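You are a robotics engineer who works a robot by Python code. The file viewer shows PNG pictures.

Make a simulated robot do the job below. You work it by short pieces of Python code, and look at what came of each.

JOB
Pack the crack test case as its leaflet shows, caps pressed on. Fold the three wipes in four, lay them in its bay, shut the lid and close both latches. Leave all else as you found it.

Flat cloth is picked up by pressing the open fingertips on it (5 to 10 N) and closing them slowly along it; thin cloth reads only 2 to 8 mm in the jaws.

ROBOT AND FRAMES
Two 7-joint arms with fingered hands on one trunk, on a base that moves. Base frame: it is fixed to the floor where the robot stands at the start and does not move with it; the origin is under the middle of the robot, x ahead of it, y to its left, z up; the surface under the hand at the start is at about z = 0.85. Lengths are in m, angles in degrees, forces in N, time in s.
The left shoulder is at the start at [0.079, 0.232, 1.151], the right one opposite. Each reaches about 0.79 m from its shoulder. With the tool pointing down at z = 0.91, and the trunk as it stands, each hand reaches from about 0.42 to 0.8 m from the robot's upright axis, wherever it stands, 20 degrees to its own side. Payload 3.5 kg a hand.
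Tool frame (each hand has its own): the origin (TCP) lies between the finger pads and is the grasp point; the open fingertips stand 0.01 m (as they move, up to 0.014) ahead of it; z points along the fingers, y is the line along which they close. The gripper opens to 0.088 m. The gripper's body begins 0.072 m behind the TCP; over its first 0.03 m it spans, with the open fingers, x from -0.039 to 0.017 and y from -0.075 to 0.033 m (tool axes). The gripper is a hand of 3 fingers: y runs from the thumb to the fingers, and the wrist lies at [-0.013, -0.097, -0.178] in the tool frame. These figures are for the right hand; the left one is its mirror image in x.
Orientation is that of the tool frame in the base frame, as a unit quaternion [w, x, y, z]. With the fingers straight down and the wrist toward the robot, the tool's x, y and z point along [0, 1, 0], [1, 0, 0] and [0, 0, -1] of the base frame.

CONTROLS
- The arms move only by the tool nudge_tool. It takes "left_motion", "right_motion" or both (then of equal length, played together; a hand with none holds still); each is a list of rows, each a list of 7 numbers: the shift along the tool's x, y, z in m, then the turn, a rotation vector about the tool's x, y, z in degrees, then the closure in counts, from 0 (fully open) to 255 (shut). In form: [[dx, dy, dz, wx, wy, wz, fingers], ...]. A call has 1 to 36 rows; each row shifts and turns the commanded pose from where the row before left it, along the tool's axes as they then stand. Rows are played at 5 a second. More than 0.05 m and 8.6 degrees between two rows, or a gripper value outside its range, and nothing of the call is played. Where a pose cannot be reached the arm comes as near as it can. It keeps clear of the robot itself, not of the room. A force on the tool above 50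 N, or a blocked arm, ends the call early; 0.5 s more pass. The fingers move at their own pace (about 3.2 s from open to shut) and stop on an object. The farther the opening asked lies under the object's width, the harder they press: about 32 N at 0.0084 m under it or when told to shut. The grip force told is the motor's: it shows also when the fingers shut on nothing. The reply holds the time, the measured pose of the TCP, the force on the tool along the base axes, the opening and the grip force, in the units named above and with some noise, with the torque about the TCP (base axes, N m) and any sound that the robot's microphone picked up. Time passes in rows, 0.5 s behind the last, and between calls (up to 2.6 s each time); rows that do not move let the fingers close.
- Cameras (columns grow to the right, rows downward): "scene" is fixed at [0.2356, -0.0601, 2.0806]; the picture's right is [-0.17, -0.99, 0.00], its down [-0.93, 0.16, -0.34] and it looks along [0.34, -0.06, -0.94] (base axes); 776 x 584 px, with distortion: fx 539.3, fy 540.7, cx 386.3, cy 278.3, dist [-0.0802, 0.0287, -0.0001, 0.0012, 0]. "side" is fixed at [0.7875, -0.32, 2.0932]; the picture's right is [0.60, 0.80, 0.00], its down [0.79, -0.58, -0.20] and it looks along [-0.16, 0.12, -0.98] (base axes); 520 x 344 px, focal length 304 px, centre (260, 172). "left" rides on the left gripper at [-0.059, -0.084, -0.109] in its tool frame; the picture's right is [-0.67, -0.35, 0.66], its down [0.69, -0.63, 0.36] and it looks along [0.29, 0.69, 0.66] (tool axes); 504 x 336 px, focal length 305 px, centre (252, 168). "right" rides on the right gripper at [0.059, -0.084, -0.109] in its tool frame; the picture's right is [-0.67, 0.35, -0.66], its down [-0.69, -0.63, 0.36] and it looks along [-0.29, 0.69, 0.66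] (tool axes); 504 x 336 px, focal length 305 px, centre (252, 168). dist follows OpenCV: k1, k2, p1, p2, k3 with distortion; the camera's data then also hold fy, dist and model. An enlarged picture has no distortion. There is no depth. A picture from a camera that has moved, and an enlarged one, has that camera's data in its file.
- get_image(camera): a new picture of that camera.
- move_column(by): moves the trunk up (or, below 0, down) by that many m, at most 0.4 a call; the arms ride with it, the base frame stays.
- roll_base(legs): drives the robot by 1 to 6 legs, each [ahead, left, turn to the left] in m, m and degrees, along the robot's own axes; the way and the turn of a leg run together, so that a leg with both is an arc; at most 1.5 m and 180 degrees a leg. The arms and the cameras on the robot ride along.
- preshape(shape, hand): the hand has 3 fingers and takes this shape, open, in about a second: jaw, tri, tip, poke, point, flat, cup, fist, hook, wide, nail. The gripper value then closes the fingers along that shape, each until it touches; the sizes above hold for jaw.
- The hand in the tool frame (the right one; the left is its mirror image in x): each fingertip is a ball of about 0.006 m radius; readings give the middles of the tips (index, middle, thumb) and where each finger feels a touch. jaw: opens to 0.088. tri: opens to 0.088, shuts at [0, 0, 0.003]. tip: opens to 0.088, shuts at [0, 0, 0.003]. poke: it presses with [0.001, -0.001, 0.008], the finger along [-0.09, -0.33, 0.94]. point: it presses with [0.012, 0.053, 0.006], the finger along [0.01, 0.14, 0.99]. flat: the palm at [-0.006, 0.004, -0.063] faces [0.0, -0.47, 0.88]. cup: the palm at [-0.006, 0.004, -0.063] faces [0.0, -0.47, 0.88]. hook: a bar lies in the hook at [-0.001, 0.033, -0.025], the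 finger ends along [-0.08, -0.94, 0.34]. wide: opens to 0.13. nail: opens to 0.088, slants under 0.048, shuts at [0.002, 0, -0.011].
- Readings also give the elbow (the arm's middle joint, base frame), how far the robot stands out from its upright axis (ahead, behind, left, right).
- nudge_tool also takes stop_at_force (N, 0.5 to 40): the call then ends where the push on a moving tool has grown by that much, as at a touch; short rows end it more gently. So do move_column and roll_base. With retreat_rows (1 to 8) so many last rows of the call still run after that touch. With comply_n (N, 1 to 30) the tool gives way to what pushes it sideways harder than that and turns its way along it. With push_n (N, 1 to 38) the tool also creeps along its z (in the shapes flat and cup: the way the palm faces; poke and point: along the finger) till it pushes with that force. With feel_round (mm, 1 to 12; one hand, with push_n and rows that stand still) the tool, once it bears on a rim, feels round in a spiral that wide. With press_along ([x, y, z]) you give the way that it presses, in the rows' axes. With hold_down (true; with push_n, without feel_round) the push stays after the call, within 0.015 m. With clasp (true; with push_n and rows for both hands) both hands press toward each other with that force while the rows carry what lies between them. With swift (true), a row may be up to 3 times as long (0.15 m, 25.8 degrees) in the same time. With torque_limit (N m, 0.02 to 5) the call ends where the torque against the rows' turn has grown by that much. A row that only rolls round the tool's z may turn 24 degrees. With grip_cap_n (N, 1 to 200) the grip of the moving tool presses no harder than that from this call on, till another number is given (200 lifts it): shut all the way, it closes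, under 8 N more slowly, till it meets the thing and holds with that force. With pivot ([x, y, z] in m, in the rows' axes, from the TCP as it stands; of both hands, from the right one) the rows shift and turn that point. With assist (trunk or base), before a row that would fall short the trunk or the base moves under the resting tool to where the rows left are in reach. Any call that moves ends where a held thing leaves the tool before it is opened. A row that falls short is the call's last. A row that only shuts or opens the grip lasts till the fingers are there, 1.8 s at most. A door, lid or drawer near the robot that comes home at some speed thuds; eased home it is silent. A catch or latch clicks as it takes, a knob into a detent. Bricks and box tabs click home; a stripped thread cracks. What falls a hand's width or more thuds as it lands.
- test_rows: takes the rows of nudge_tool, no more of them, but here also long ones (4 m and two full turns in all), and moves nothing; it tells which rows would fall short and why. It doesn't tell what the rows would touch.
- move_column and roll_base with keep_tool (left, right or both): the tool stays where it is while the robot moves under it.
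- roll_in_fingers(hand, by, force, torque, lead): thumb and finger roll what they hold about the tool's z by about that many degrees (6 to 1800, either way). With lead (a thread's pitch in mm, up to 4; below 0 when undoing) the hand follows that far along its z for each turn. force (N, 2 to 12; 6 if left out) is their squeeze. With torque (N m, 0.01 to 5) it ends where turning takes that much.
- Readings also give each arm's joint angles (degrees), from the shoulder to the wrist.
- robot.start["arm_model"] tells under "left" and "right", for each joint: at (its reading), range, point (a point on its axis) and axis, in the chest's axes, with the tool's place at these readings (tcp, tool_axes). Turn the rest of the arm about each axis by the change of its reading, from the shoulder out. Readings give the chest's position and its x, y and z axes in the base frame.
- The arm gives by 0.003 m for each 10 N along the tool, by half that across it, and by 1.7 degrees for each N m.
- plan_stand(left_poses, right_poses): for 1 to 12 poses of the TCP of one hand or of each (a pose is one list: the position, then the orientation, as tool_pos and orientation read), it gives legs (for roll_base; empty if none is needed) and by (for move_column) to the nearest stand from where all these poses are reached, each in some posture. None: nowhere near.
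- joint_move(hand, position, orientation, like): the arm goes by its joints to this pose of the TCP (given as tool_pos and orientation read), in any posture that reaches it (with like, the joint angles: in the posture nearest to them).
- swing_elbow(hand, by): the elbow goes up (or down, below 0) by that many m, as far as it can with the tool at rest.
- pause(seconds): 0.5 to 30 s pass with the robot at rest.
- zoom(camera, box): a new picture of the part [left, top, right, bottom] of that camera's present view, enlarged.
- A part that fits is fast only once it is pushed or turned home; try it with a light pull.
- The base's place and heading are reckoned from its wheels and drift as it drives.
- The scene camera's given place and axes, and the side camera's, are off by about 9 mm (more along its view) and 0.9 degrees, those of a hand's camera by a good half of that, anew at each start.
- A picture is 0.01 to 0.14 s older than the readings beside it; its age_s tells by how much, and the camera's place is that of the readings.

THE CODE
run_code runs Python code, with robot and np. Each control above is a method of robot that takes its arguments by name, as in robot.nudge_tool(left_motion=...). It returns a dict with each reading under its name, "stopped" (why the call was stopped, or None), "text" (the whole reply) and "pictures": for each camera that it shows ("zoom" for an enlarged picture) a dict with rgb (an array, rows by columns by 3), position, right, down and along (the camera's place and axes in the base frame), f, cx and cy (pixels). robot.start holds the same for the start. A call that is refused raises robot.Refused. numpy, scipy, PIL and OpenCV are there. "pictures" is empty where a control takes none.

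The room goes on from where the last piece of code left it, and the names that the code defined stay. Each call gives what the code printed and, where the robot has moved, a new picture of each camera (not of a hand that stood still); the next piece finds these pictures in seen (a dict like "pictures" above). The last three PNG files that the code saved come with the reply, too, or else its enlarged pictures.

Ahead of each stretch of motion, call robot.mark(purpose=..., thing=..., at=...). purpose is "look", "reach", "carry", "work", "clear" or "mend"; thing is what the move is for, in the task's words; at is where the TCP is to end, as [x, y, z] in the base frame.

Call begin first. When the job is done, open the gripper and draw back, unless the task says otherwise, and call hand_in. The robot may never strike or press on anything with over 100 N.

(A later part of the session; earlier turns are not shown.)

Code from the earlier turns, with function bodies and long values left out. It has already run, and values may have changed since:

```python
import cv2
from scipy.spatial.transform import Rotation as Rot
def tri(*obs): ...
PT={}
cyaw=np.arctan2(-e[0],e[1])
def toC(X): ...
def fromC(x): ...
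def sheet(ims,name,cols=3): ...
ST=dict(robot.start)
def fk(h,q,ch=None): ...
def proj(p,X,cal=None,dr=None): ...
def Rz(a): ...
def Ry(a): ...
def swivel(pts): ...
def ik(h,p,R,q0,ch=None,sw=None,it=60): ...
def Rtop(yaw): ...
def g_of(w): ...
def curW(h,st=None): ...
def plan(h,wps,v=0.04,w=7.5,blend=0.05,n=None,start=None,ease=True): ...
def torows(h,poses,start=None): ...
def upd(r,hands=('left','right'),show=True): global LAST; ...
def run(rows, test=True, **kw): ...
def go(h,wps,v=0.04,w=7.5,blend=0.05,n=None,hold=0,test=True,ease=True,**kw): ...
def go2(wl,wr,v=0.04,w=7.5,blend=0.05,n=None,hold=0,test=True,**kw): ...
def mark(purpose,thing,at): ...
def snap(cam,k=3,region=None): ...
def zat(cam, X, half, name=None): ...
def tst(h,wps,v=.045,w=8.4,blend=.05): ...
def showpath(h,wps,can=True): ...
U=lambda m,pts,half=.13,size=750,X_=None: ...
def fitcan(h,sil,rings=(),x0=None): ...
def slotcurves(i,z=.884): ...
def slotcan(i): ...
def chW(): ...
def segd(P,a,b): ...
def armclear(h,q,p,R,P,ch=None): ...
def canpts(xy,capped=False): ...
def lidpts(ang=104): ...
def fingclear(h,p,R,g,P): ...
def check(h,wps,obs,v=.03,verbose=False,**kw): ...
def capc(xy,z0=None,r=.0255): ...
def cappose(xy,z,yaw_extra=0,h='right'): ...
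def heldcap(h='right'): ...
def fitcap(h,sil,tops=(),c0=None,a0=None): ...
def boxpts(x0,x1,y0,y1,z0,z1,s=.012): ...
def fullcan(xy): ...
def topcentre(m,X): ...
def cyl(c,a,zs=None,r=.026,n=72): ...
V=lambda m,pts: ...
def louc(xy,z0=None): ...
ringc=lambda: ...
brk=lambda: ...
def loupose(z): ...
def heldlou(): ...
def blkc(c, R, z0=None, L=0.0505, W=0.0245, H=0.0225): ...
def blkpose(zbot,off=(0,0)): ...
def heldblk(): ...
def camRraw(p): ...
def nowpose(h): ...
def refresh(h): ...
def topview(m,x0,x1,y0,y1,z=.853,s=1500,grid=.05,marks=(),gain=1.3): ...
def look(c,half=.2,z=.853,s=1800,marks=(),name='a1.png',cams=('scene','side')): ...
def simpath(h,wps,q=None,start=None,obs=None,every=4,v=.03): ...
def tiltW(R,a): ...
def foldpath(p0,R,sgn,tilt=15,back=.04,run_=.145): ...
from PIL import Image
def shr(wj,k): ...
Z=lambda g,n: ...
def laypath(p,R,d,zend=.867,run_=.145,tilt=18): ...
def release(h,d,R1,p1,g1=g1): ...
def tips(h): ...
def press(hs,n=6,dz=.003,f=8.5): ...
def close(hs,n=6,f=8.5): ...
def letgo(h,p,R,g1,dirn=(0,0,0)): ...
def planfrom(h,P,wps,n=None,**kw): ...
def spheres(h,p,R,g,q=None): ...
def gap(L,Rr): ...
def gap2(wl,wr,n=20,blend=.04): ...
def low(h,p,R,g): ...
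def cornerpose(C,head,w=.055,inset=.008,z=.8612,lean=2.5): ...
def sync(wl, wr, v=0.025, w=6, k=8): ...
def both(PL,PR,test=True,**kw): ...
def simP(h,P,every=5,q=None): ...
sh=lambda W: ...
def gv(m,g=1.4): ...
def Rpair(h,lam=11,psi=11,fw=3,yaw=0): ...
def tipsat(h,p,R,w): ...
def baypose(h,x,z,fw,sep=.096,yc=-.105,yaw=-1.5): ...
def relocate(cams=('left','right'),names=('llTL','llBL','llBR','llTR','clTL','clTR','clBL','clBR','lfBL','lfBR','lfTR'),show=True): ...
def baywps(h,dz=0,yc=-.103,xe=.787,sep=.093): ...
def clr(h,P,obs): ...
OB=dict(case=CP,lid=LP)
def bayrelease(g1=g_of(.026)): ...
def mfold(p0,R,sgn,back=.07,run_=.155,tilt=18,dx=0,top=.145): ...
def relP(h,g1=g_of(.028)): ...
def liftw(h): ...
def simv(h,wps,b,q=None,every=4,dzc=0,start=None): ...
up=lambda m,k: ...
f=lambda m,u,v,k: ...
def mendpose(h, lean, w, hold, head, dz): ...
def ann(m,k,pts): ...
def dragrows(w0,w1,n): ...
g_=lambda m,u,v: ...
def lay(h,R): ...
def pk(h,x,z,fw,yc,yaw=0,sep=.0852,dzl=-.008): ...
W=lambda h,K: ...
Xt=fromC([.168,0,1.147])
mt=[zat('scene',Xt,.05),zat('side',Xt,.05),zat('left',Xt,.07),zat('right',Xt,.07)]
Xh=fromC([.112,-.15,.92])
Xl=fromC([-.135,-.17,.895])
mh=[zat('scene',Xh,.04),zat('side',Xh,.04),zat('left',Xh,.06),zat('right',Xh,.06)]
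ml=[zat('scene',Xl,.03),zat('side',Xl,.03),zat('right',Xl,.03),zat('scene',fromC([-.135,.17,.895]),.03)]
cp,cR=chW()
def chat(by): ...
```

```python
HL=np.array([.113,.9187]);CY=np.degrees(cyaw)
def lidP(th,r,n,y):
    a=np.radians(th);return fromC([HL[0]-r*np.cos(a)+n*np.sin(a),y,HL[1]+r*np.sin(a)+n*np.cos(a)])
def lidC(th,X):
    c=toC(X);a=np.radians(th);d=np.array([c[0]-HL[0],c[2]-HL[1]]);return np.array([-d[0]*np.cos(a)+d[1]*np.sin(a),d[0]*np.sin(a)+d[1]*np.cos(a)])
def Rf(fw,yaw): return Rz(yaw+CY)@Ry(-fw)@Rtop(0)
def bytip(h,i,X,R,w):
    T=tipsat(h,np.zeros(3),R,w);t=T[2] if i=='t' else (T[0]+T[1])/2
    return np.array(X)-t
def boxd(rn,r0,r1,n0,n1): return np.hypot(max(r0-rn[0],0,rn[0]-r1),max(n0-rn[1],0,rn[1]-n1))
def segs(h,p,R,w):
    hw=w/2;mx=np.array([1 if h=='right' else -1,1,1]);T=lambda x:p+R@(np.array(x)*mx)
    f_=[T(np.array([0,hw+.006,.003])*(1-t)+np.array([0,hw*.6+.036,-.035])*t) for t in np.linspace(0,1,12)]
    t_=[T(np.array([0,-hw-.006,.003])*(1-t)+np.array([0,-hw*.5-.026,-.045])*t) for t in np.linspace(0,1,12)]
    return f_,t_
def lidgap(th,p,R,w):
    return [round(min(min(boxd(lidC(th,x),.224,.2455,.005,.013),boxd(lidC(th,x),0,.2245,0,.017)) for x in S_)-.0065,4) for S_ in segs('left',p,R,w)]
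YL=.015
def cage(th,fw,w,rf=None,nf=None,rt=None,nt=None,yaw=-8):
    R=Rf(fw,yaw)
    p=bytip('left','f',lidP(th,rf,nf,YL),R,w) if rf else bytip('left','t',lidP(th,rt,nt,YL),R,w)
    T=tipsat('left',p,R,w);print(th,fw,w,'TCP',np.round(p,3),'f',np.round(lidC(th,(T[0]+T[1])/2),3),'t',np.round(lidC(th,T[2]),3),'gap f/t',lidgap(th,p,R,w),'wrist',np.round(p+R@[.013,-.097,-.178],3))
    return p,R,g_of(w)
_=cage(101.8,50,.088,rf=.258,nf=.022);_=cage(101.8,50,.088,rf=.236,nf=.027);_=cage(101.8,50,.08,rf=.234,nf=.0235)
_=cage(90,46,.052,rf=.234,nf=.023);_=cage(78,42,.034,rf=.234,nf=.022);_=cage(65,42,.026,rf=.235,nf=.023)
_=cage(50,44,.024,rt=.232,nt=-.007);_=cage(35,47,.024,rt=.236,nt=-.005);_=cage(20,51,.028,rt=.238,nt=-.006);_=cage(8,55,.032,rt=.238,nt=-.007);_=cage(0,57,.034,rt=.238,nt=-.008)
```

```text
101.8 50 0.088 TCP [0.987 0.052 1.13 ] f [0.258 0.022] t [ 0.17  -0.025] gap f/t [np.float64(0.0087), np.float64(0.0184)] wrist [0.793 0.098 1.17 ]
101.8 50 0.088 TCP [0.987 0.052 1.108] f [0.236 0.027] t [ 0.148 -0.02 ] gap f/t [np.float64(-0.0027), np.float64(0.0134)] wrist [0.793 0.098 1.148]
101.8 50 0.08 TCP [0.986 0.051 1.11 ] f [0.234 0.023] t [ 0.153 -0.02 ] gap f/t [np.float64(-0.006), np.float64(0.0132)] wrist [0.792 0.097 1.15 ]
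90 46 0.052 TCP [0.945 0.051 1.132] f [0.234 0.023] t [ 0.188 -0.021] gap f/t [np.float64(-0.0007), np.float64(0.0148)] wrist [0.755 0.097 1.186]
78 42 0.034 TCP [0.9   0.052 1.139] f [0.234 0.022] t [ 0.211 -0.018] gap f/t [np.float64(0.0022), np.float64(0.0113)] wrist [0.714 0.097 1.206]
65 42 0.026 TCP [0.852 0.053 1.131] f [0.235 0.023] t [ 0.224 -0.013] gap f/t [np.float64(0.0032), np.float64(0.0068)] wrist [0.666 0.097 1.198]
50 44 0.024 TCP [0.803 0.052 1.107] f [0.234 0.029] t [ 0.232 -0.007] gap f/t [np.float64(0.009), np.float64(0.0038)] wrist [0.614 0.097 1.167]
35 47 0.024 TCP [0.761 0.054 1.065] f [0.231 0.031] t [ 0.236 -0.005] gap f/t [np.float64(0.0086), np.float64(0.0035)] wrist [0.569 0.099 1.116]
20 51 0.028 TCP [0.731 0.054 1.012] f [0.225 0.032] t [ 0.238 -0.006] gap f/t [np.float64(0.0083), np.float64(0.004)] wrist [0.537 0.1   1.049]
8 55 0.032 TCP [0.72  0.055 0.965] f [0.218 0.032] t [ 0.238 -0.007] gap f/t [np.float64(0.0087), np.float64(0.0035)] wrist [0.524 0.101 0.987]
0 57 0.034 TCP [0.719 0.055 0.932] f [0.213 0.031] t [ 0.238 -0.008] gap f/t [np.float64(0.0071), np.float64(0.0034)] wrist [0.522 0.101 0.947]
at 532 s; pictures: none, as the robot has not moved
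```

```python
AP=[cage(101.8,50,.088,rf=.262,nf=-.02,yaw=-12),cage(101.8,50,.088,rf=.260,nf=.022,yaw=-12),cage(101.8,50,.088,rf=.247,nf=.034,yaw=-12),cage(101.8,50,.088,rf=.236,nf=.034,yaw=-12)]
ARC=[cage(97,49,.072,rf=.235,nf=.028,yaw=-12),cage(90,46,.05,rf=.234,nf=.025,yaw=-11),cage(78,42,.032,rf=.233,nf=.022,yaw=-10),cage(65,42,.024,rf=.234,nf=.022,yaw=-9),cage(57,43,.022,rt=.229,nt=-.008,yaw=-8),cage(48,44,.022,rt=.233,nt=-.005,yaw=-8),cage(35,47,.022,rt=.236,nt=-.002,yaw=-8),cage(22,51,.026,rt=.238,nt=-.003,yaw=-8),cage(10,54,.03,rt=.238,nt=-.004,yaw=-8),cage(4,56,.032,rt=.238,nt=-.004,yaw=-8),cage(0,57,.034,rt=.238,nt=-.008,yaw=-8)]
def latchpose(h,xc,z,fw=56,w=.088):
    s=1 if h=='left' else -1;R=Rf(fw,-s*10);return bytip(h,'t',fromC([xc,s*.169,z]),R,w),R,g_of(w)
def track(h,wps,q,ch,start,show=True):
    P=plan(h,wps,v=.02,w=4,ease=False,start=start);lo=9;fl=[]
    for pp_,RR,g in P:
        q,ep,er,pts=ik(h,pp_,RR,q,ch);lo=min(lo,pts[3][2]);fl.append((q[3],ep))
    print(h,np.round(P[-1][0],3),np.round(q),'elb',np.round(pts[3],2),'lowest elbow %.3f'%lo,'flex',round(min(x[0] for x in fl)),round(max(x[0] for x in fl)),'err %.4f'%max(x[1] for x in fl));return q
BY=-.13
L0=(np.array([.86,.055,1.16]),Rf(48,-12),0);R0=(np.array([.655,-.16,1.075]),Rf(45,12),0)
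q=track('left',[L0],np.array(ST['left_joint angles'],float),chW(),curW('left'))
for by in np.linspace(0,BY,7): q,ep,er,pts=ik('left',L0[0],L0[1],q,chat(by))
q=track('left',AP,q,chat(BY),L0[:2]);q=track('left',ARC,q,chat(BY),AP[-1][:2])
q=track('left',[latchpose('left',-.19,.885),latchpose('left',-.148,.878),latchpose('left',-.125,.925)],q,chat(BY),ARC[-1][:2])
q=track('right',[R0],np.array(ST['right_joint angles'],float),chW(),curW('right'));pts=fk('right',q,chW())[2];sw=swivel(pts);z0=pts[3][2]
while pts[3][2]<z0+.15: sw-=2;q,ep,er,pts=ik('right',R0[0],R0[1],q,chW(),sw)
print(np.round(q),pts[3])
for by in np.linspace(0,BY,7): q,ep,er,pts=ik('right',R0[0]+[0,0,by],R0[1],q,chat(by))
print(np.round(q),pts[3],ep)
q=track('right',[latchpose('right',-.19,.885),latchpose('right',-.148,.878),latchpose('right',-.125,.925)],q,chat(BY),(R0[0]+[0,0,BY],R0[1]))
print(gap(ARC[-1],(R0[0]+[0,0,BY],R0[1],0)),low('right',R0[0]+[0,0,BY],R0[1],0),low('left',*latchpose('left',-.148,.878)))
```

```text
101.8 50 0.088 TCP [0.947 0.055 1.143] f [ 0.262 -0.02 ] t [ 0.174 -0.066] gap f/t [np.float64(0.0237), np.float64(0.0598)] wrist [0.757 0.114 1.183]
101.8 50 0.088 TCP [0.987 0.054 1.132] f [0.26  0.022] t [ 0.172 -0.024] gap f/t [np.float64(0.0103), np.float64(0.0178)] wrist [0.797 0.113 1.172]
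101.8 50 0.088 TCP [0.997 0.054 1.117] f [0.247 0.034] t [ 0.159 -0.012] gap f/t [np.float64(0.0095), np.float64(0.0058)] wrist [0.806 0.113 1.157]
101.8 50 0.088 TCP [0.994 0.054 1.106] f [0.236 0.034] t [ 0.148 -0.012] gap f/t [np.float64(0.002), np.float64(0.0058)] wrist [0.804 0.113 1.146]
97 49 0.072 TCP [0.974 0.054 1.119] f [0.235 0.028] t [ 0.165 -0.018] gap f/t [np.float64(0.0002), np.float64(0.0117)] wrist [0.784 0.113 1.162]
90 46 0.05 TCP [0.948 0.053 1.132] f [0.234 0.025] t [ 0.189 -0.018] gap f/t [np.float64(0.0011), np.float64(0.0112)] wrist [0.76  0.108 1.186]
78 42 0.032 TCP [0.901 0.052 1.139] f [0.233 0.022] t [ 0.211 -0.016] gap f/t [np.float64(0.0022), np.float64(0.0095)] wrist [0.717 0.104 1.206]
65 42 0.024 TCP [0.852 0.053 1.13 ] f [0.234 0.022] t [ 0.223 -0.012] gap f/t [np.float64(0.0022), np.float64(0.0059)] wrist [0.667 0.101 1.198]
57 43 0.022 TCP [0.826 0.052 1.12 ] f [0.235 0.026] t [ 0.229 -0.008] gap f/t [np.float64(0.0058), np.float64(0.0027)] wrist [0.638 0.097 1.184]
48 44 0.022 TCP [0.797 0.053 1.102] f [0.234 0.029] t [ 0.233 -0.005] gap f/t [np.float64(0.0089), np.float64(0.0034)] wrist [0.609 0.098 1.163]
35 47 0.022 TCP [0.762 0.054 1.067] f [0.231 0.032] t [ 0.236 -0.002] gap f/t [np.float64(0.0096), np.float64(0.0005)] wrist [0.57  0.099 1.117]
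22 51 0.026 TCP [0.735 0.054 1.022] f [0.227 0.033] t [ 0.238 -0.003] gap f/t [np.float64(0.01), np.float64(0.0014)] wrist [0.54  0.1   1.058]
10 54 0.03 TCP [0.722 0.055 0.975] f [0.22  0.034] t [ 0.238 -0.004] gap f/t [np.float64(0.0102), np.float64(0.0008)] wrist [0.525 0.101 1.001]
4 56 0.032 TCP [0.719 0.055 0.951] f [0.216 0.034] t [ 0.238 -0.004] gap f/t [np.float64(0.0106), np.float64(0.0001)] wrist [0.522 0.101 0.97 ]
0 57 0.034 TCP [0.719 0.055 0.932] f [0.213 0.031] t [ 0.238 -0.008] gap f/t [np.float64(0.0071), np.float64(0.0034)] wrist [0.522 0.101 0.947]
left [0.86  0.055 1.16 ] [ 75.  46. -51.  79.  26. -40.  71.] elb [0.45 0.29 1.15] lowest elbow 1.142 flex 79 114 err 0.0000
left [0.994 0.054 1.106] [105.  37. -56.  39.  55. -23.  34.] elb [0.54 0.2  1.08] lowest elbow 1.079 flex 38 84 err 0.0001
left [0.719 0.055 0.932] [ 60.  62. -54. 129.  -1. -77. 111.] elb [0.42 0.37 0.94] lowest elbow 0.944 flex 44 131 err 0.0001
left [0.738 0.205 0.968] [ 53.  93. -47. 123. -14. -44. 127.] elb [0.33 0.44 1.05] lowest elbow 0.955 flex 123 134 err 0.0000
right [ 0.655 -0.16   1.075] [ 40.  28. -33. 126.  15. -86.  72.] elb [ 0.37 -0.43  0.98] lowest elbow 0.964 flex 126 134 err 0.0000
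[ 67.  52. -65. 127.  23. -92. 113.] [ 0.4224 -0.4916  1.1266]
[  72.   53.  -57.  139.   30. -107.  113.] [ 0.4721 -0.4913  0.9564] 3.194253965404632e-07
right [ 0.729 -0.124  0.968] [ 80.  47. -64. 122.  14. -97. 115.] elb [ 0.5  -0.45  0.97] lowest elbow 0.926 flex 122 139 err 0.0000
(0.119, 'cam', 'cam') {'f': 0.971, 't': 0.9, 'palm': 0.965, 'ring': 0.958, 'wrist': 0.95, 'cam': 0.942, 'brk': 0.952} {'f': 0.954, 't': 0.87, 'palm': 0.919, 'ring': 0.905, 'wrist': 0.888, 'cam': 0.889, 'brk': 0.899}
at 532 s; pictures: none, as the robot has not moved
```

```python
mark('reach','lid',AP[-1][0])
go2([L0],[R0],v=.035)
r=robot.swing_elbow(hand='right',by=.16);upd(r,['right'])
print(ST['right_elbow'])
```

```text
t 535.0 stopped: None
  left pos [0.8603 0.0548 1.1594] F [-0.6, -1.9, -0.2] M [-0.12, -0.43, 0.15] open 0.0866 grip 0.0 q [74.6, 46.6, -49.6, 79.8, 26.8, -40.9, 70.2] elb [0.447, 0.283, 1.153]
  right pos [ 0.6549 -0.1597  1.0749] F [0.2, 0.3, 0.6] M [0.09, 0.01, -0.09] open 0.0822 grip 0.0 q [40.7, 28.1, -33.5, 126.7, 15.1, -87.2, 73.0] elb [0.358, -0.432, 0.976]
  >> left joints allow a turn about the tool's z of: [90.0, -120.0] | right joints allow a turn about the tool's z of: [60.0, -360.0]
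t 536.2 stopped: None
  right pos [ 0.6553 -0.1598  1.0744] F [-1.1, 0.2, -0.4] M [0.09, -0.2, -0.15] open 0.0822 grip 0.1 q [69.3, 52.2, -67.1, 128.0, 23.6, -93.8, 115.1] elb [0.415, -0.497, 1.133]
[0.415, -0.497, 1.133]
at 536 s; pictures: scene, right, left, side
```

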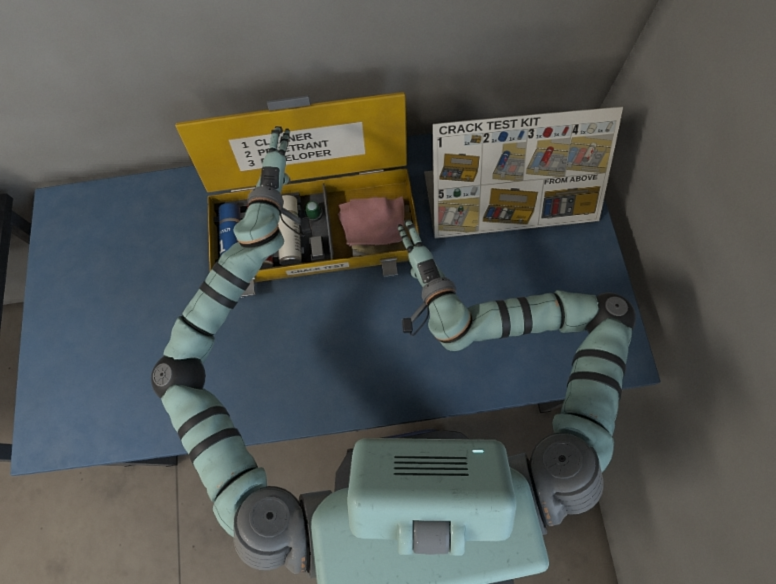

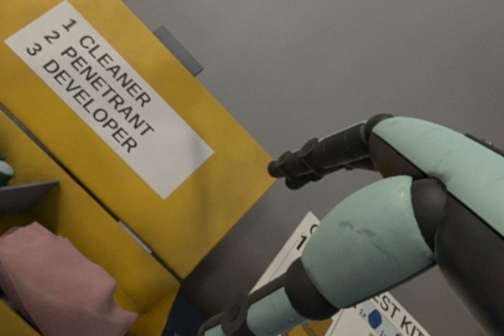

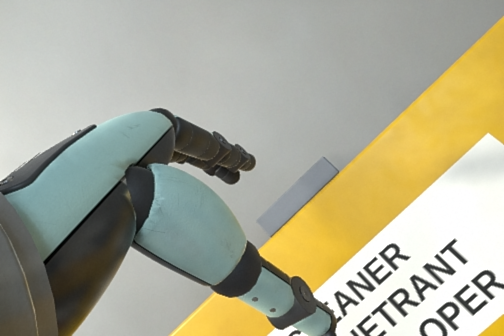

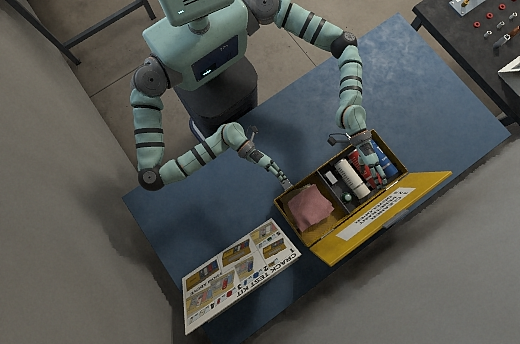

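```python
r=robot.move_column(by=-.13,keep_tool='both');upd(r);print(ST['chest position'])
m=snap('left',3);im=np.ascontiguousarray(gv(m,1.2))
for P_ in([.1685,-.044,1.1575],[.1685,.044,1.1575],[.1643,-.044,1.1365],[.1643,.044,1.1365]):
    u,v=proj(m,fromC(P_));cv2.circle(im,(int(u),int(v)),5,(255,0,255),1)
for n_ in('llTR','llTL'):
    u,v=proj(m,PT[n_]);cv2.circle(im,(int(u),int(v)),5,(255,0,255),1)
Image.fromarray(im).save('b1.png')
print(tst('left',AP));print(tips('left'),ST['left_fingertips'])
```

```text
t 538.9 stopped: None
  left pos [0.8588 0.0551 1.1609] F [0.1, -2.9, -0.3] M [0.08, -0.41, 0.42] open 0.0871 grip 0.1 q [97.5, 58.3, -46.7, 89.2, 51.3, -57.9, 66.3] elb [0.491, 0.3, 1.088]
  right pos [ 0.6549 -0.1594  1.076 ] F [-0.7, 0.1, -0.7] M [0.25, -0.24, 0.1] open 0.0822 grip 0.0 q [91.6, 57.1, -47.5, 137.6, 60.1, -114.4, 114.0] elb [0.481, -0.488, 1.06]
[0.1716, -0.0883, 1.0469]
[4] every row is in reach
[[0.89   0.0421 1.194 ]
 [0.8966 0.0555 1.1964]
 [0.8272 0.0623 1.1239]] [[-0.0054, 0.0469, 0.0027], [0.0092, 0.0509, 0.0035], [-0.0004, -0.0492, 0.0007]]
at 539 s; pictures: scene, side, b1.png
```

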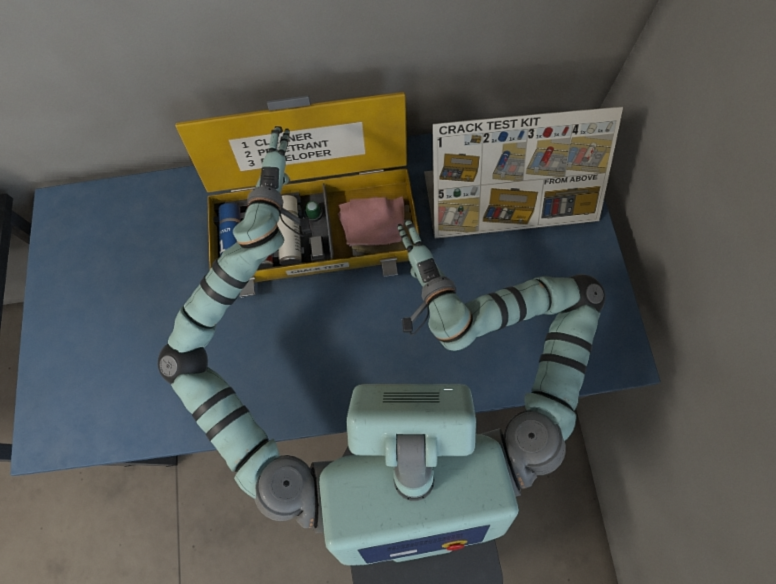

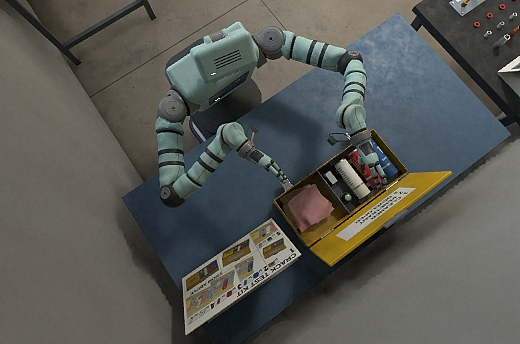

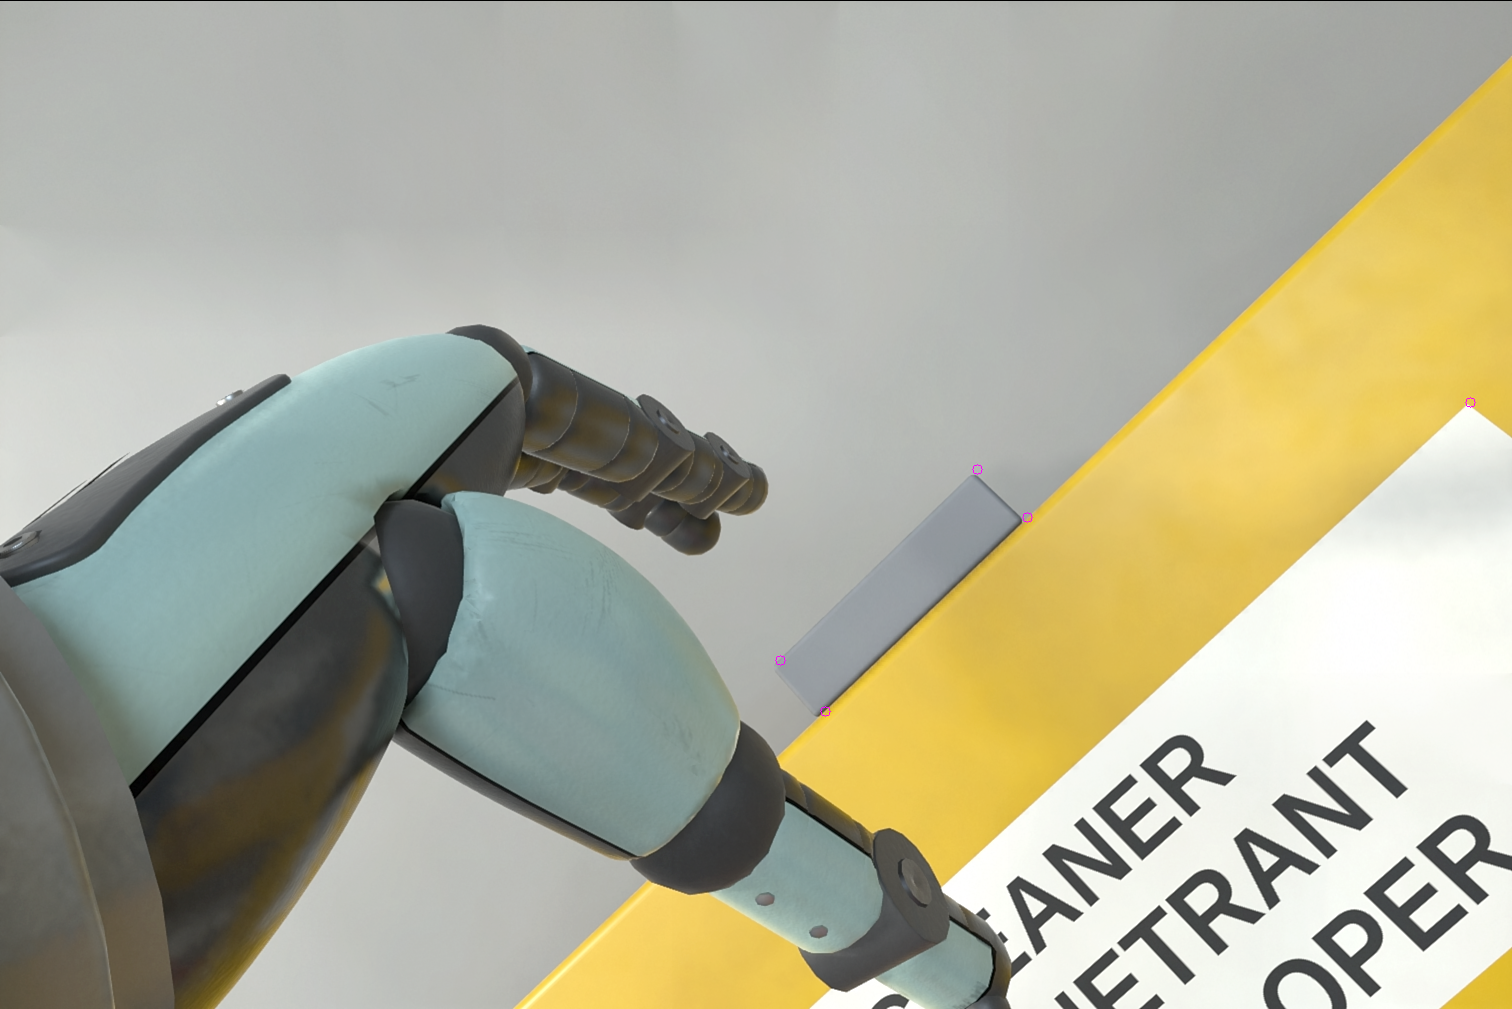

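```python
AP[-1]=cage(101.8,50,.088,rf=.238,nf=.035,yaw=-12)
go('left',AP,v=.018,blend=.012,hold=1)
T=tips('left');print([np.round(lidC(101.8,t),4) for t in T])
Xt=fromC([.168,.015,1.147])
mt=[zat('scene',Xt,.05),zat('side',Xt,.05),snap('left',2),zat('right',Xt,.09)]
sheet([cv2.resize(gv(m,1.3),(900,640),interpolation=cv2.INTER_CUBIC) for m in mt],'b1.png',2)
```

```text
101.8 50 0.088 TCP [0.996 0.054 1.108] f [0.238 0.035] t [ 0.15  -0.011] gap f/t [np.float64(0.0041), np.float64(0.0048)] wrist [0.806 0.113 1.148]
t 541.7 stopped: None
  left pos [0.9971 0.0524 1.1123] F [3.6, -2.6, 12.7] M [0.01, -0.04, 0.52] open 0.0879 grip 0.1 q [105.7, 35.5, -54.7, 35.1, 59.1, -21.9, 27.9] elb [0.532, 0.18, 1.089]
  >> left_touch: [[-0.0069, 0.0394, -0.0202], -, -] | left joints allow a turn about the tool's z of: [0.0, 0.0]
[array([0.2466, 0.0333]), array([0.2432, 0.0378]), array([ 0.1562, -0.0124])]
at 542 s; pictures: scene, left, side, b1.png
```

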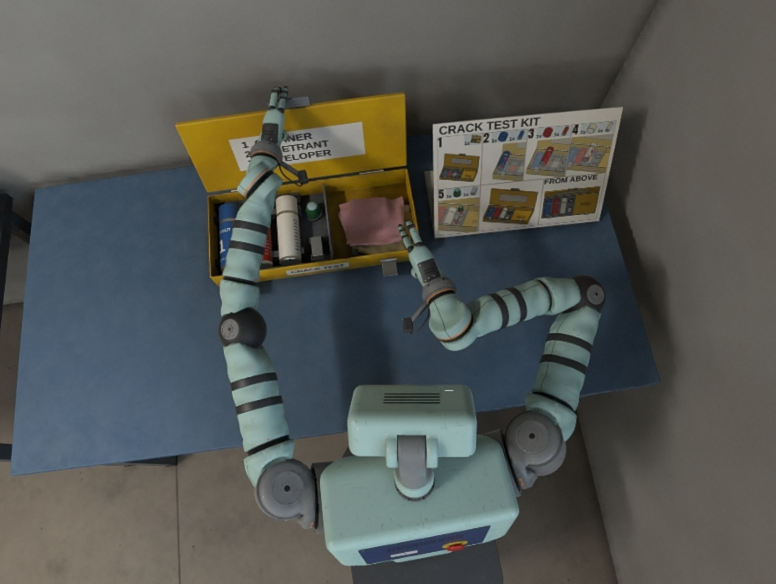

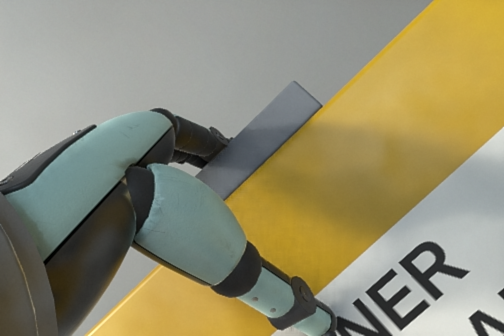

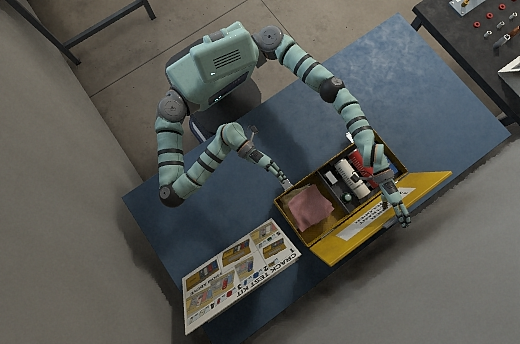

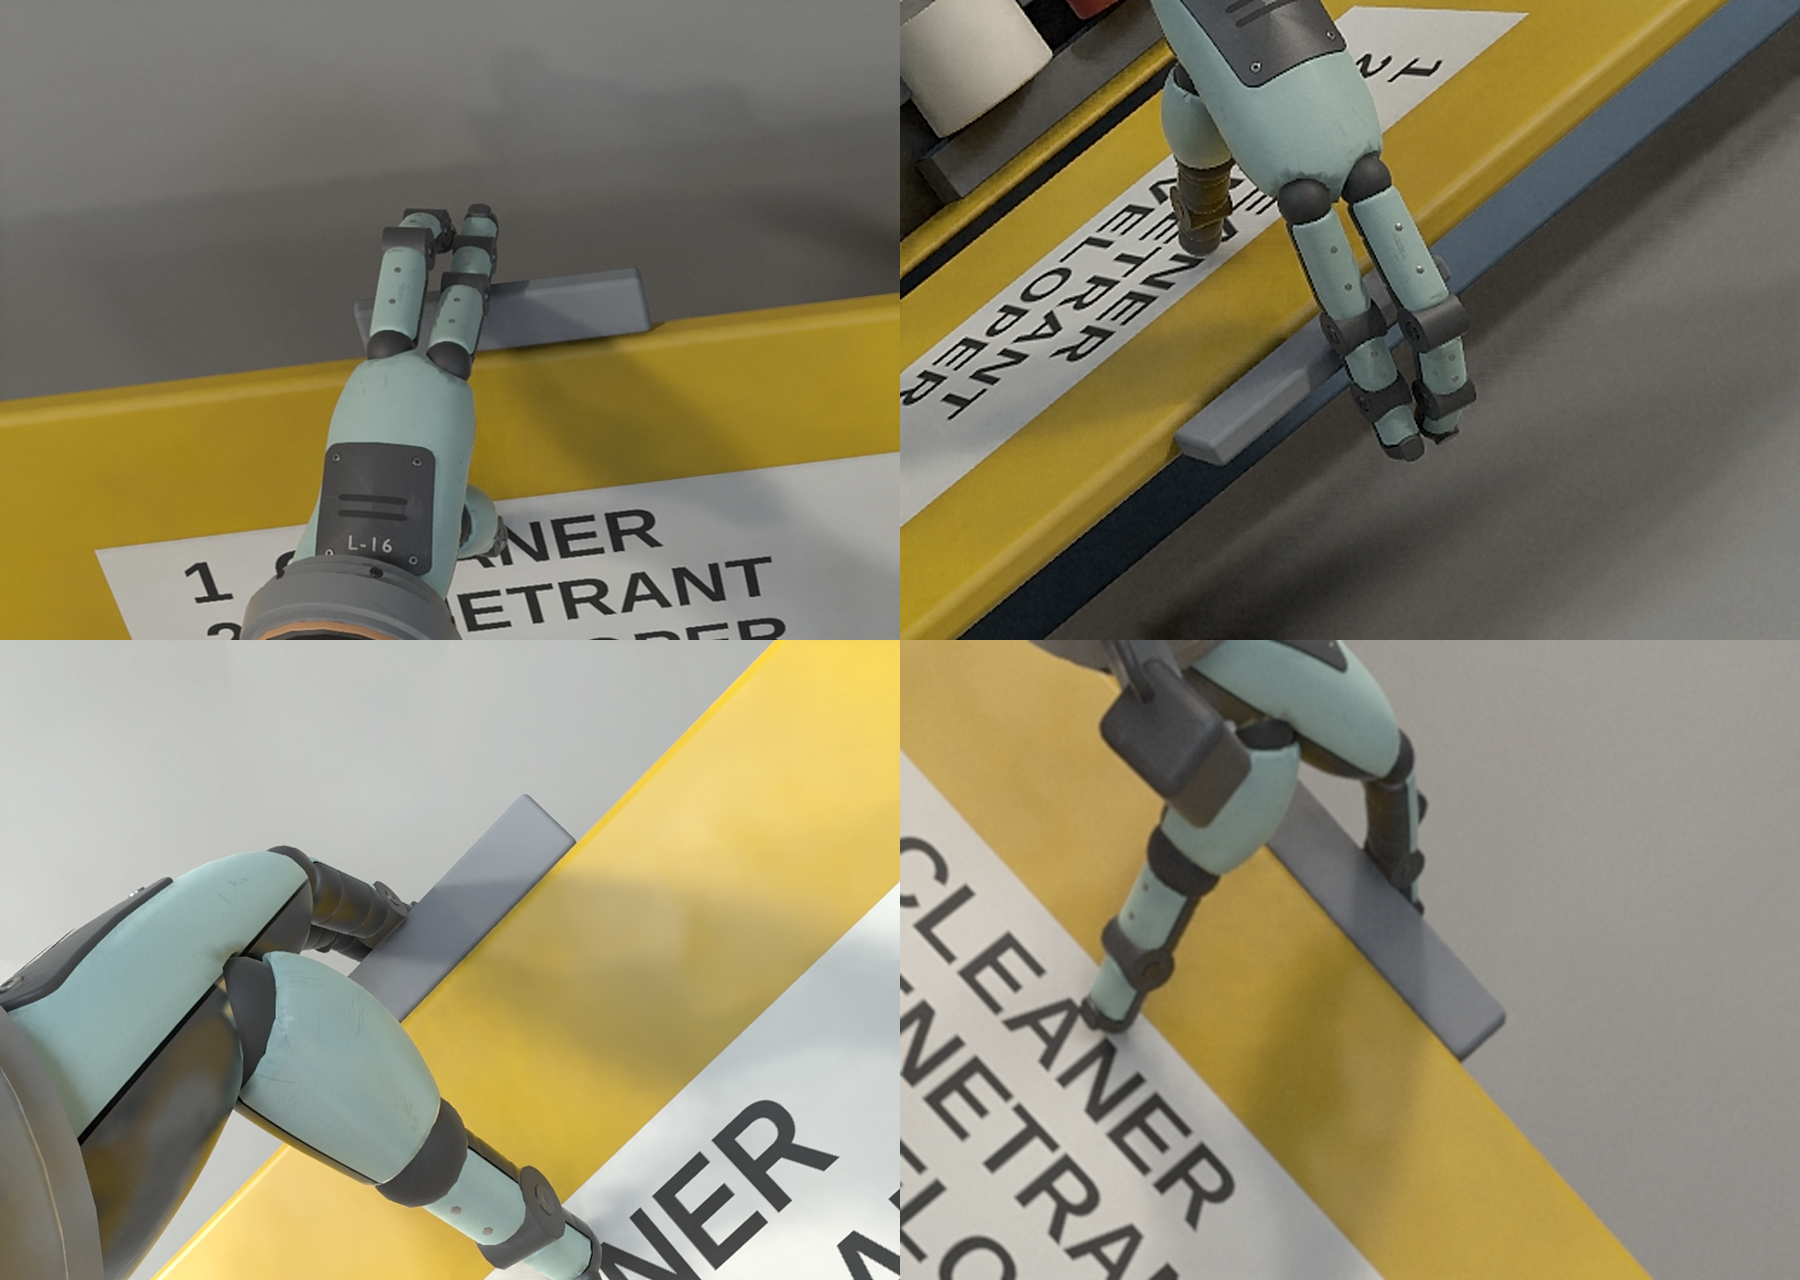

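```python
def segs(h,p,R,w):
    hw=w/2;T=lambda x:p+R@np.array([-.002,x[0],x[1]])
    Fp=np.array([(min(hw+.006,.047),.003),(min(.047,hw+.026),-.02),(min(.046,hw*.5+.034),-.04),(.03,-.07)])
    Tp=np.array([(-hw-.006,.003),(-hw*.5-.026,-.045)])
    mk=lambda Q_:[T(a*(1-t)+b*t) for a,b in zip(Q_[:-1],Q_[1:]) for t in np.linspace(0,1,15)]
    return mk(Fp),mk(Tp)
def lidgap(th,p,R,w):
    return [round(float(min(min(boxd(lidC(th,x),.224,.2455,.005,.013),boxd(lidC(th,x),0,.2245,0,.017)) for x in S_))-.007,4) for S_ in segs('left',p,R,w)]
print('now',lidgap(101.8,*curW('left'),.088),'commanded',lidgap(101.8,*AP[-1][:2],.088))
ARC=[cage(101.8,49,.072,rf=.2425,nf=.030,yaw=-12),cage(99,47,.058,rf=.238,nf=.026,yaw=-12),cage(94,44,.046,rf=.236,nf=.024,yaw=-11),cage(87,41,.036,rf=.235,nf=.023,yaw=-11),cage(78,40,.028,rf=.234,nf=.022,yaw=-10),cage(65,41,.023,rf=.234,nf=.023,yaw=-9),cage(57,43,.022,rt=.229,nt=-.008,yaw=-8),cage(48,44,.022,rt=.233,nt=-.005,yaw=-8),cage(35,47,.022,rt=.236,nt=-.003,yaw=-8),cage(22,51,.026,rt=.238,nt=-.003,yaw=-8),cage(10,54,.03,rt=.238,nt=-.004,yaw=-8),cage(4,56,.032,rt=.238,nt=-.004,yaw=-8),cage(0,57,.034,rt=.238,nt=-.008,yaw=-8)]
print(tst('left',ARC[:6]))
```

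```text
now [-0.0024, 0.0042] commanded [-0.0064, 0.0047]
101.8 49 0.072 TCP [0.996 0.053 1.12 ] f [0.242 0.03 ] t [ 0.169 -0.01 ] gap f/t [0.0015, 0.0036] wrist [0.807 0.112 1.164]
99 47 0.058 TCP [0.984 0.052 1.126] f [0.238 0.026] t [ 0.18  -0.013] gap f/t [0.0002, 0.0059] wrist [0.796 0.111 1.177]
94 44 0.046 TCP [0.964 0.052 1.134] f [0.236 0.024] t [ 0.193 -0.014] gap f/t [0.0015, 0.0078] wrist [0.778 0.107 1.195]
87 41 0.036 TCP [0.937 0.052 1.141] f [0.235 0.023] t [ 0.205 -0.015] gap f/t [0.0022, 0.0079] wrist [0.755 0.106 1.212]
78 40 0.028 TCP [0.902 0.052 1.142] f [0.234 0.022] t [ 0.215 -0.013] gap f/t [0.0013, 0.0065] wrist [0.72  0.103 1.216]
65 41 0.023 TCP [0.853 0.053 1.131] f [0.234 0.023] t [ 0.224 -0.011] gap f/t [0.0024, 0.0039] wrist [0.669 0.101 1.202]
57 43 0.022 TCP [0.826 0.052 1.12 ] f [0.235 0.026] t [ 0.229 -0.008] gap f/t [0.005, 0.0025] wrist [0.638 0.097 1.184]
48 44 0.022 TCP [0.797 0.053 1.102] f [0.234 0.029] t [ 0.233 -0.005] gap f/t [0.0083, 0.0031] wrist [0.609 0.098 1.163]
35 47 0.022 TCP [0.761 0.054 1.066] f [0.231 0.031] t [ 0.236 -0.003] gap f/t [0.0082, 0.0012] wrist [0.57  0.099 1.117]
22 51 0.026 TCP [0.735 0.054 1.022] f [0.227 0.033] t [ 0.238 -0.003] gap f/t [0.0094, 0.0009] wrist [0.54  0.1   1.058]
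10 54 0.03 TCP [0.722 0.055 0.975] f [0.22  0.034] t [ 0.238 -0.004] gap f/t [0.0097, 0.0006] wrist [0.525 0.101 1.001]
4 56 0.032 TCP [0.719 0.055 0.951] f [0.216 0.034] t [ 0.238 -0.004] gap f/t [0.0101, -0.0003] wrist [0.522 0.101 0.97 ]
0 57 0.034 TCP [0.719 0.055 0.932] f [0.213 0.031] t [ 0.238 -0.008] gap f/t [0.0066, 0.0028] wrist [0.522 0.101 0.947]
[12] every row is in reach
at 542 s; pictures: scene, side
```

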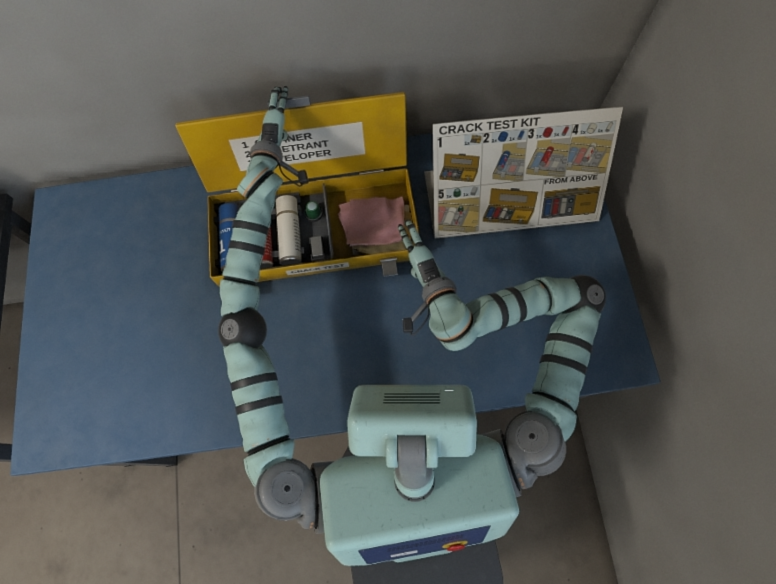

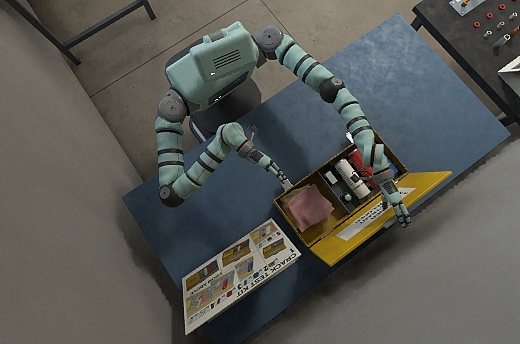

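```python
P=plan('left',ARC[:5],v=.012,blend=.008,start=AP[-1][:2],ease=False);print(len(P))
mark('work','lid',ARC[-1][0])
r=run({'left':torows('left',P,start=AP[-1][:2])})
T=tips('left');print([np.round(lidC(78,t),4) for t in T])
Xt=lidP(78,.235,.009,.015)
mt=[zat('scene',Xt,.1),zat('side',Xt,.1),snap('left',2),snap('right',2)]
ims=[]
for m in mt:
    im=np.ascontiguousarray(gv(m,1.3))
    for r_,n_,y_ in((.2455,.005,-.044),(.2245,0,-.25),(.2245,0,.25),(.2455,.013,-.044)):
        u,v=proj(m,lidP(78,r_,n_,y_));cv2.circle(im,(int(u),int(v)),4,(255,0,255),1)
    ims.append(cv2.resize(im,(900,640),interpolation=cv2.INTER_CUBIC))
sheet(ims,'b1.png',2)
```

```text
13
t 543.2 stopped: stopped in row 6 (left hand): the held thing left the tool; the commanded pose is now the measured one
  left pos [0.9833 0.0517 1.1275] F [4.0, -2.4, 2.9] M [0.21, 0.03, 0.32] open 0.0783 grip 8.2 q [107.0, 38.4, -54.3, 41.3, 60.2, -31.7, 33.6] elb [0.529, 0.193, 1.1001]
  >> left_touch: [[-0.0062, 0.0361, -0.0046], -, -] | left joints allow a turn about the tool's z of: [0.0, -50.0] | stopped in row 6 (left hand): the held thing left the tool; the commanded pose is now the measured one
[array([0.2157, 0.1148]), array([0.2174, 0.1163]), array([0.1731, 0.0528])]
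at 544 s; pictures: scene, left, side, b1.png
```

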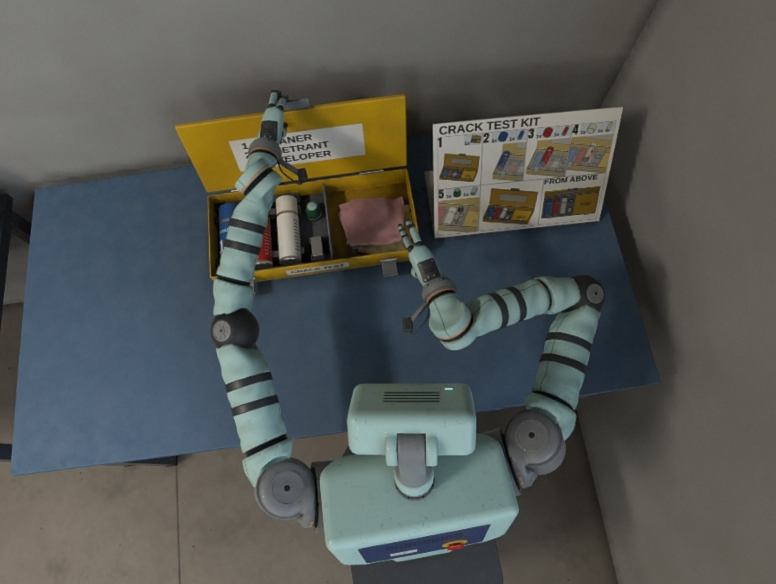

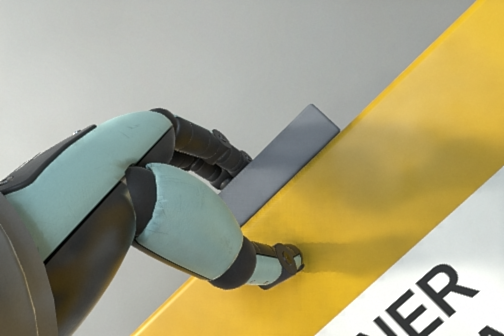

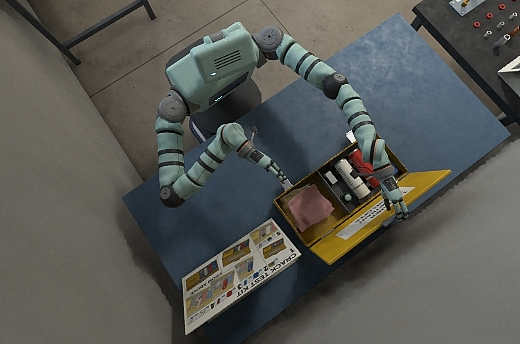

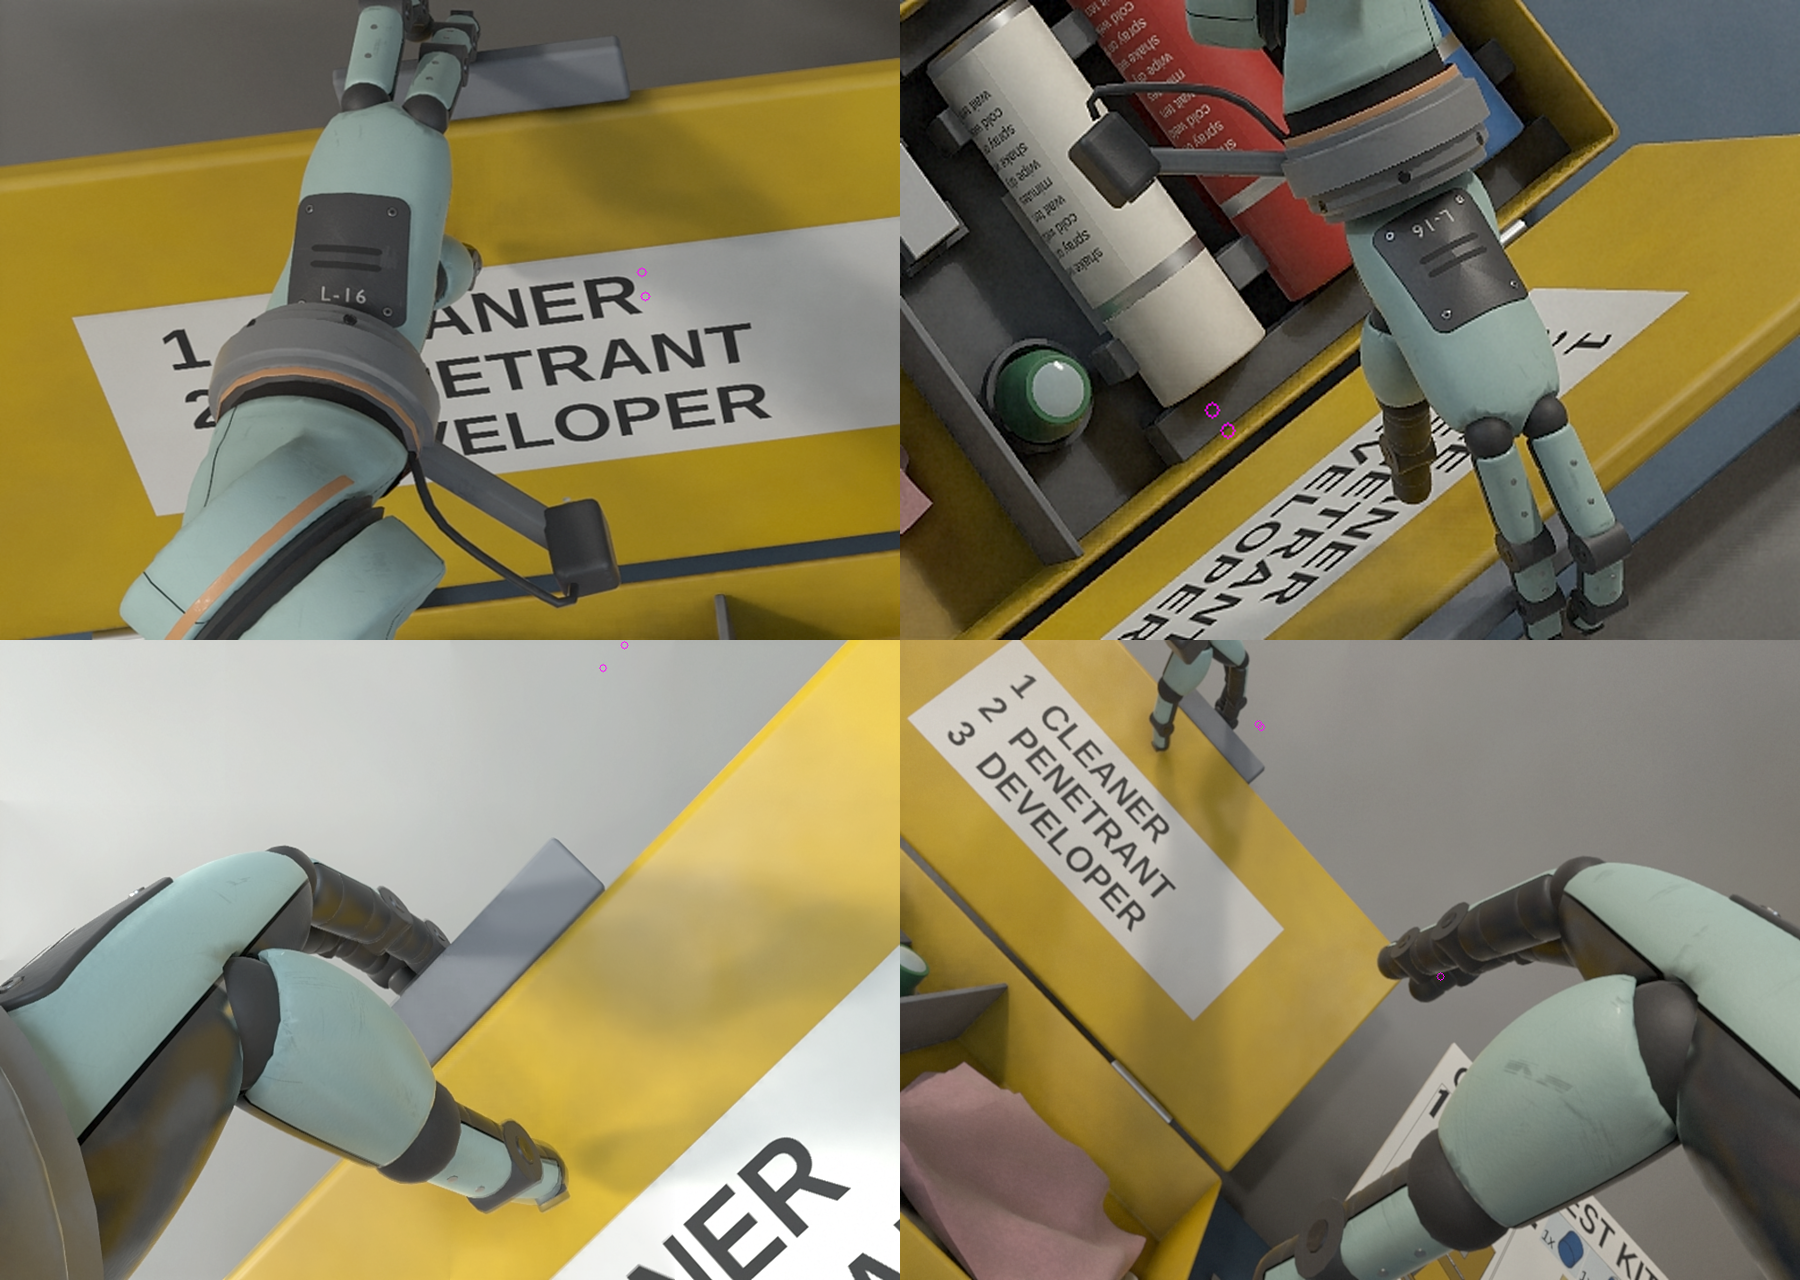

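```python
X_,er=tri(g_(mt[0],618,42),g_(mt[2],553,200),g_(mt[3],364,128));c_=toC(X_);print(c_,er)
th=np.degrees(np.arctan2(c_[2]-HL[1],-(c_[0]-HL[0])))-np.degrees(np.arctan2(.005,.2455));print('angle',th)
print([np.round(lidC(th,t),4) for t in tips('left')],ST['left_fingertips'])
print(lidC(th,curW('left')[0]+curW('left')[1]@np.array(LAST['left_touch'][0])))
Xt=lidP(th,.24,.015,.015)
mt2=[zat('side',Xt,.03),zat('left',Xt,.04),zat('right',Xt,.03),zat('scene',Xt,.03)]
sheet([cv2.resize(gv(m,1.4),(900,640),interpolation=cv2.INTER_CUBIC) for m in mt2],'b1.png',2)
```

```text
[ 0.1677 -0.0422  1.1572] [0.002384800311781382, 0.0005640266190287716, 0.0023103951313728655]
angle 101.74647195899743
[array([0.2437, 0.0182]), array([0.2459, 0.0189]), array([ 0.1797, -0.0214])] [[-0.0051, 0.0414, 0.0056], [0.0095, 0.0416, 0.0028], [-0.0002, -0.0352, 0.0044]]
[0.2446 0.0068]
at 544 s; pictures: b1.png
```

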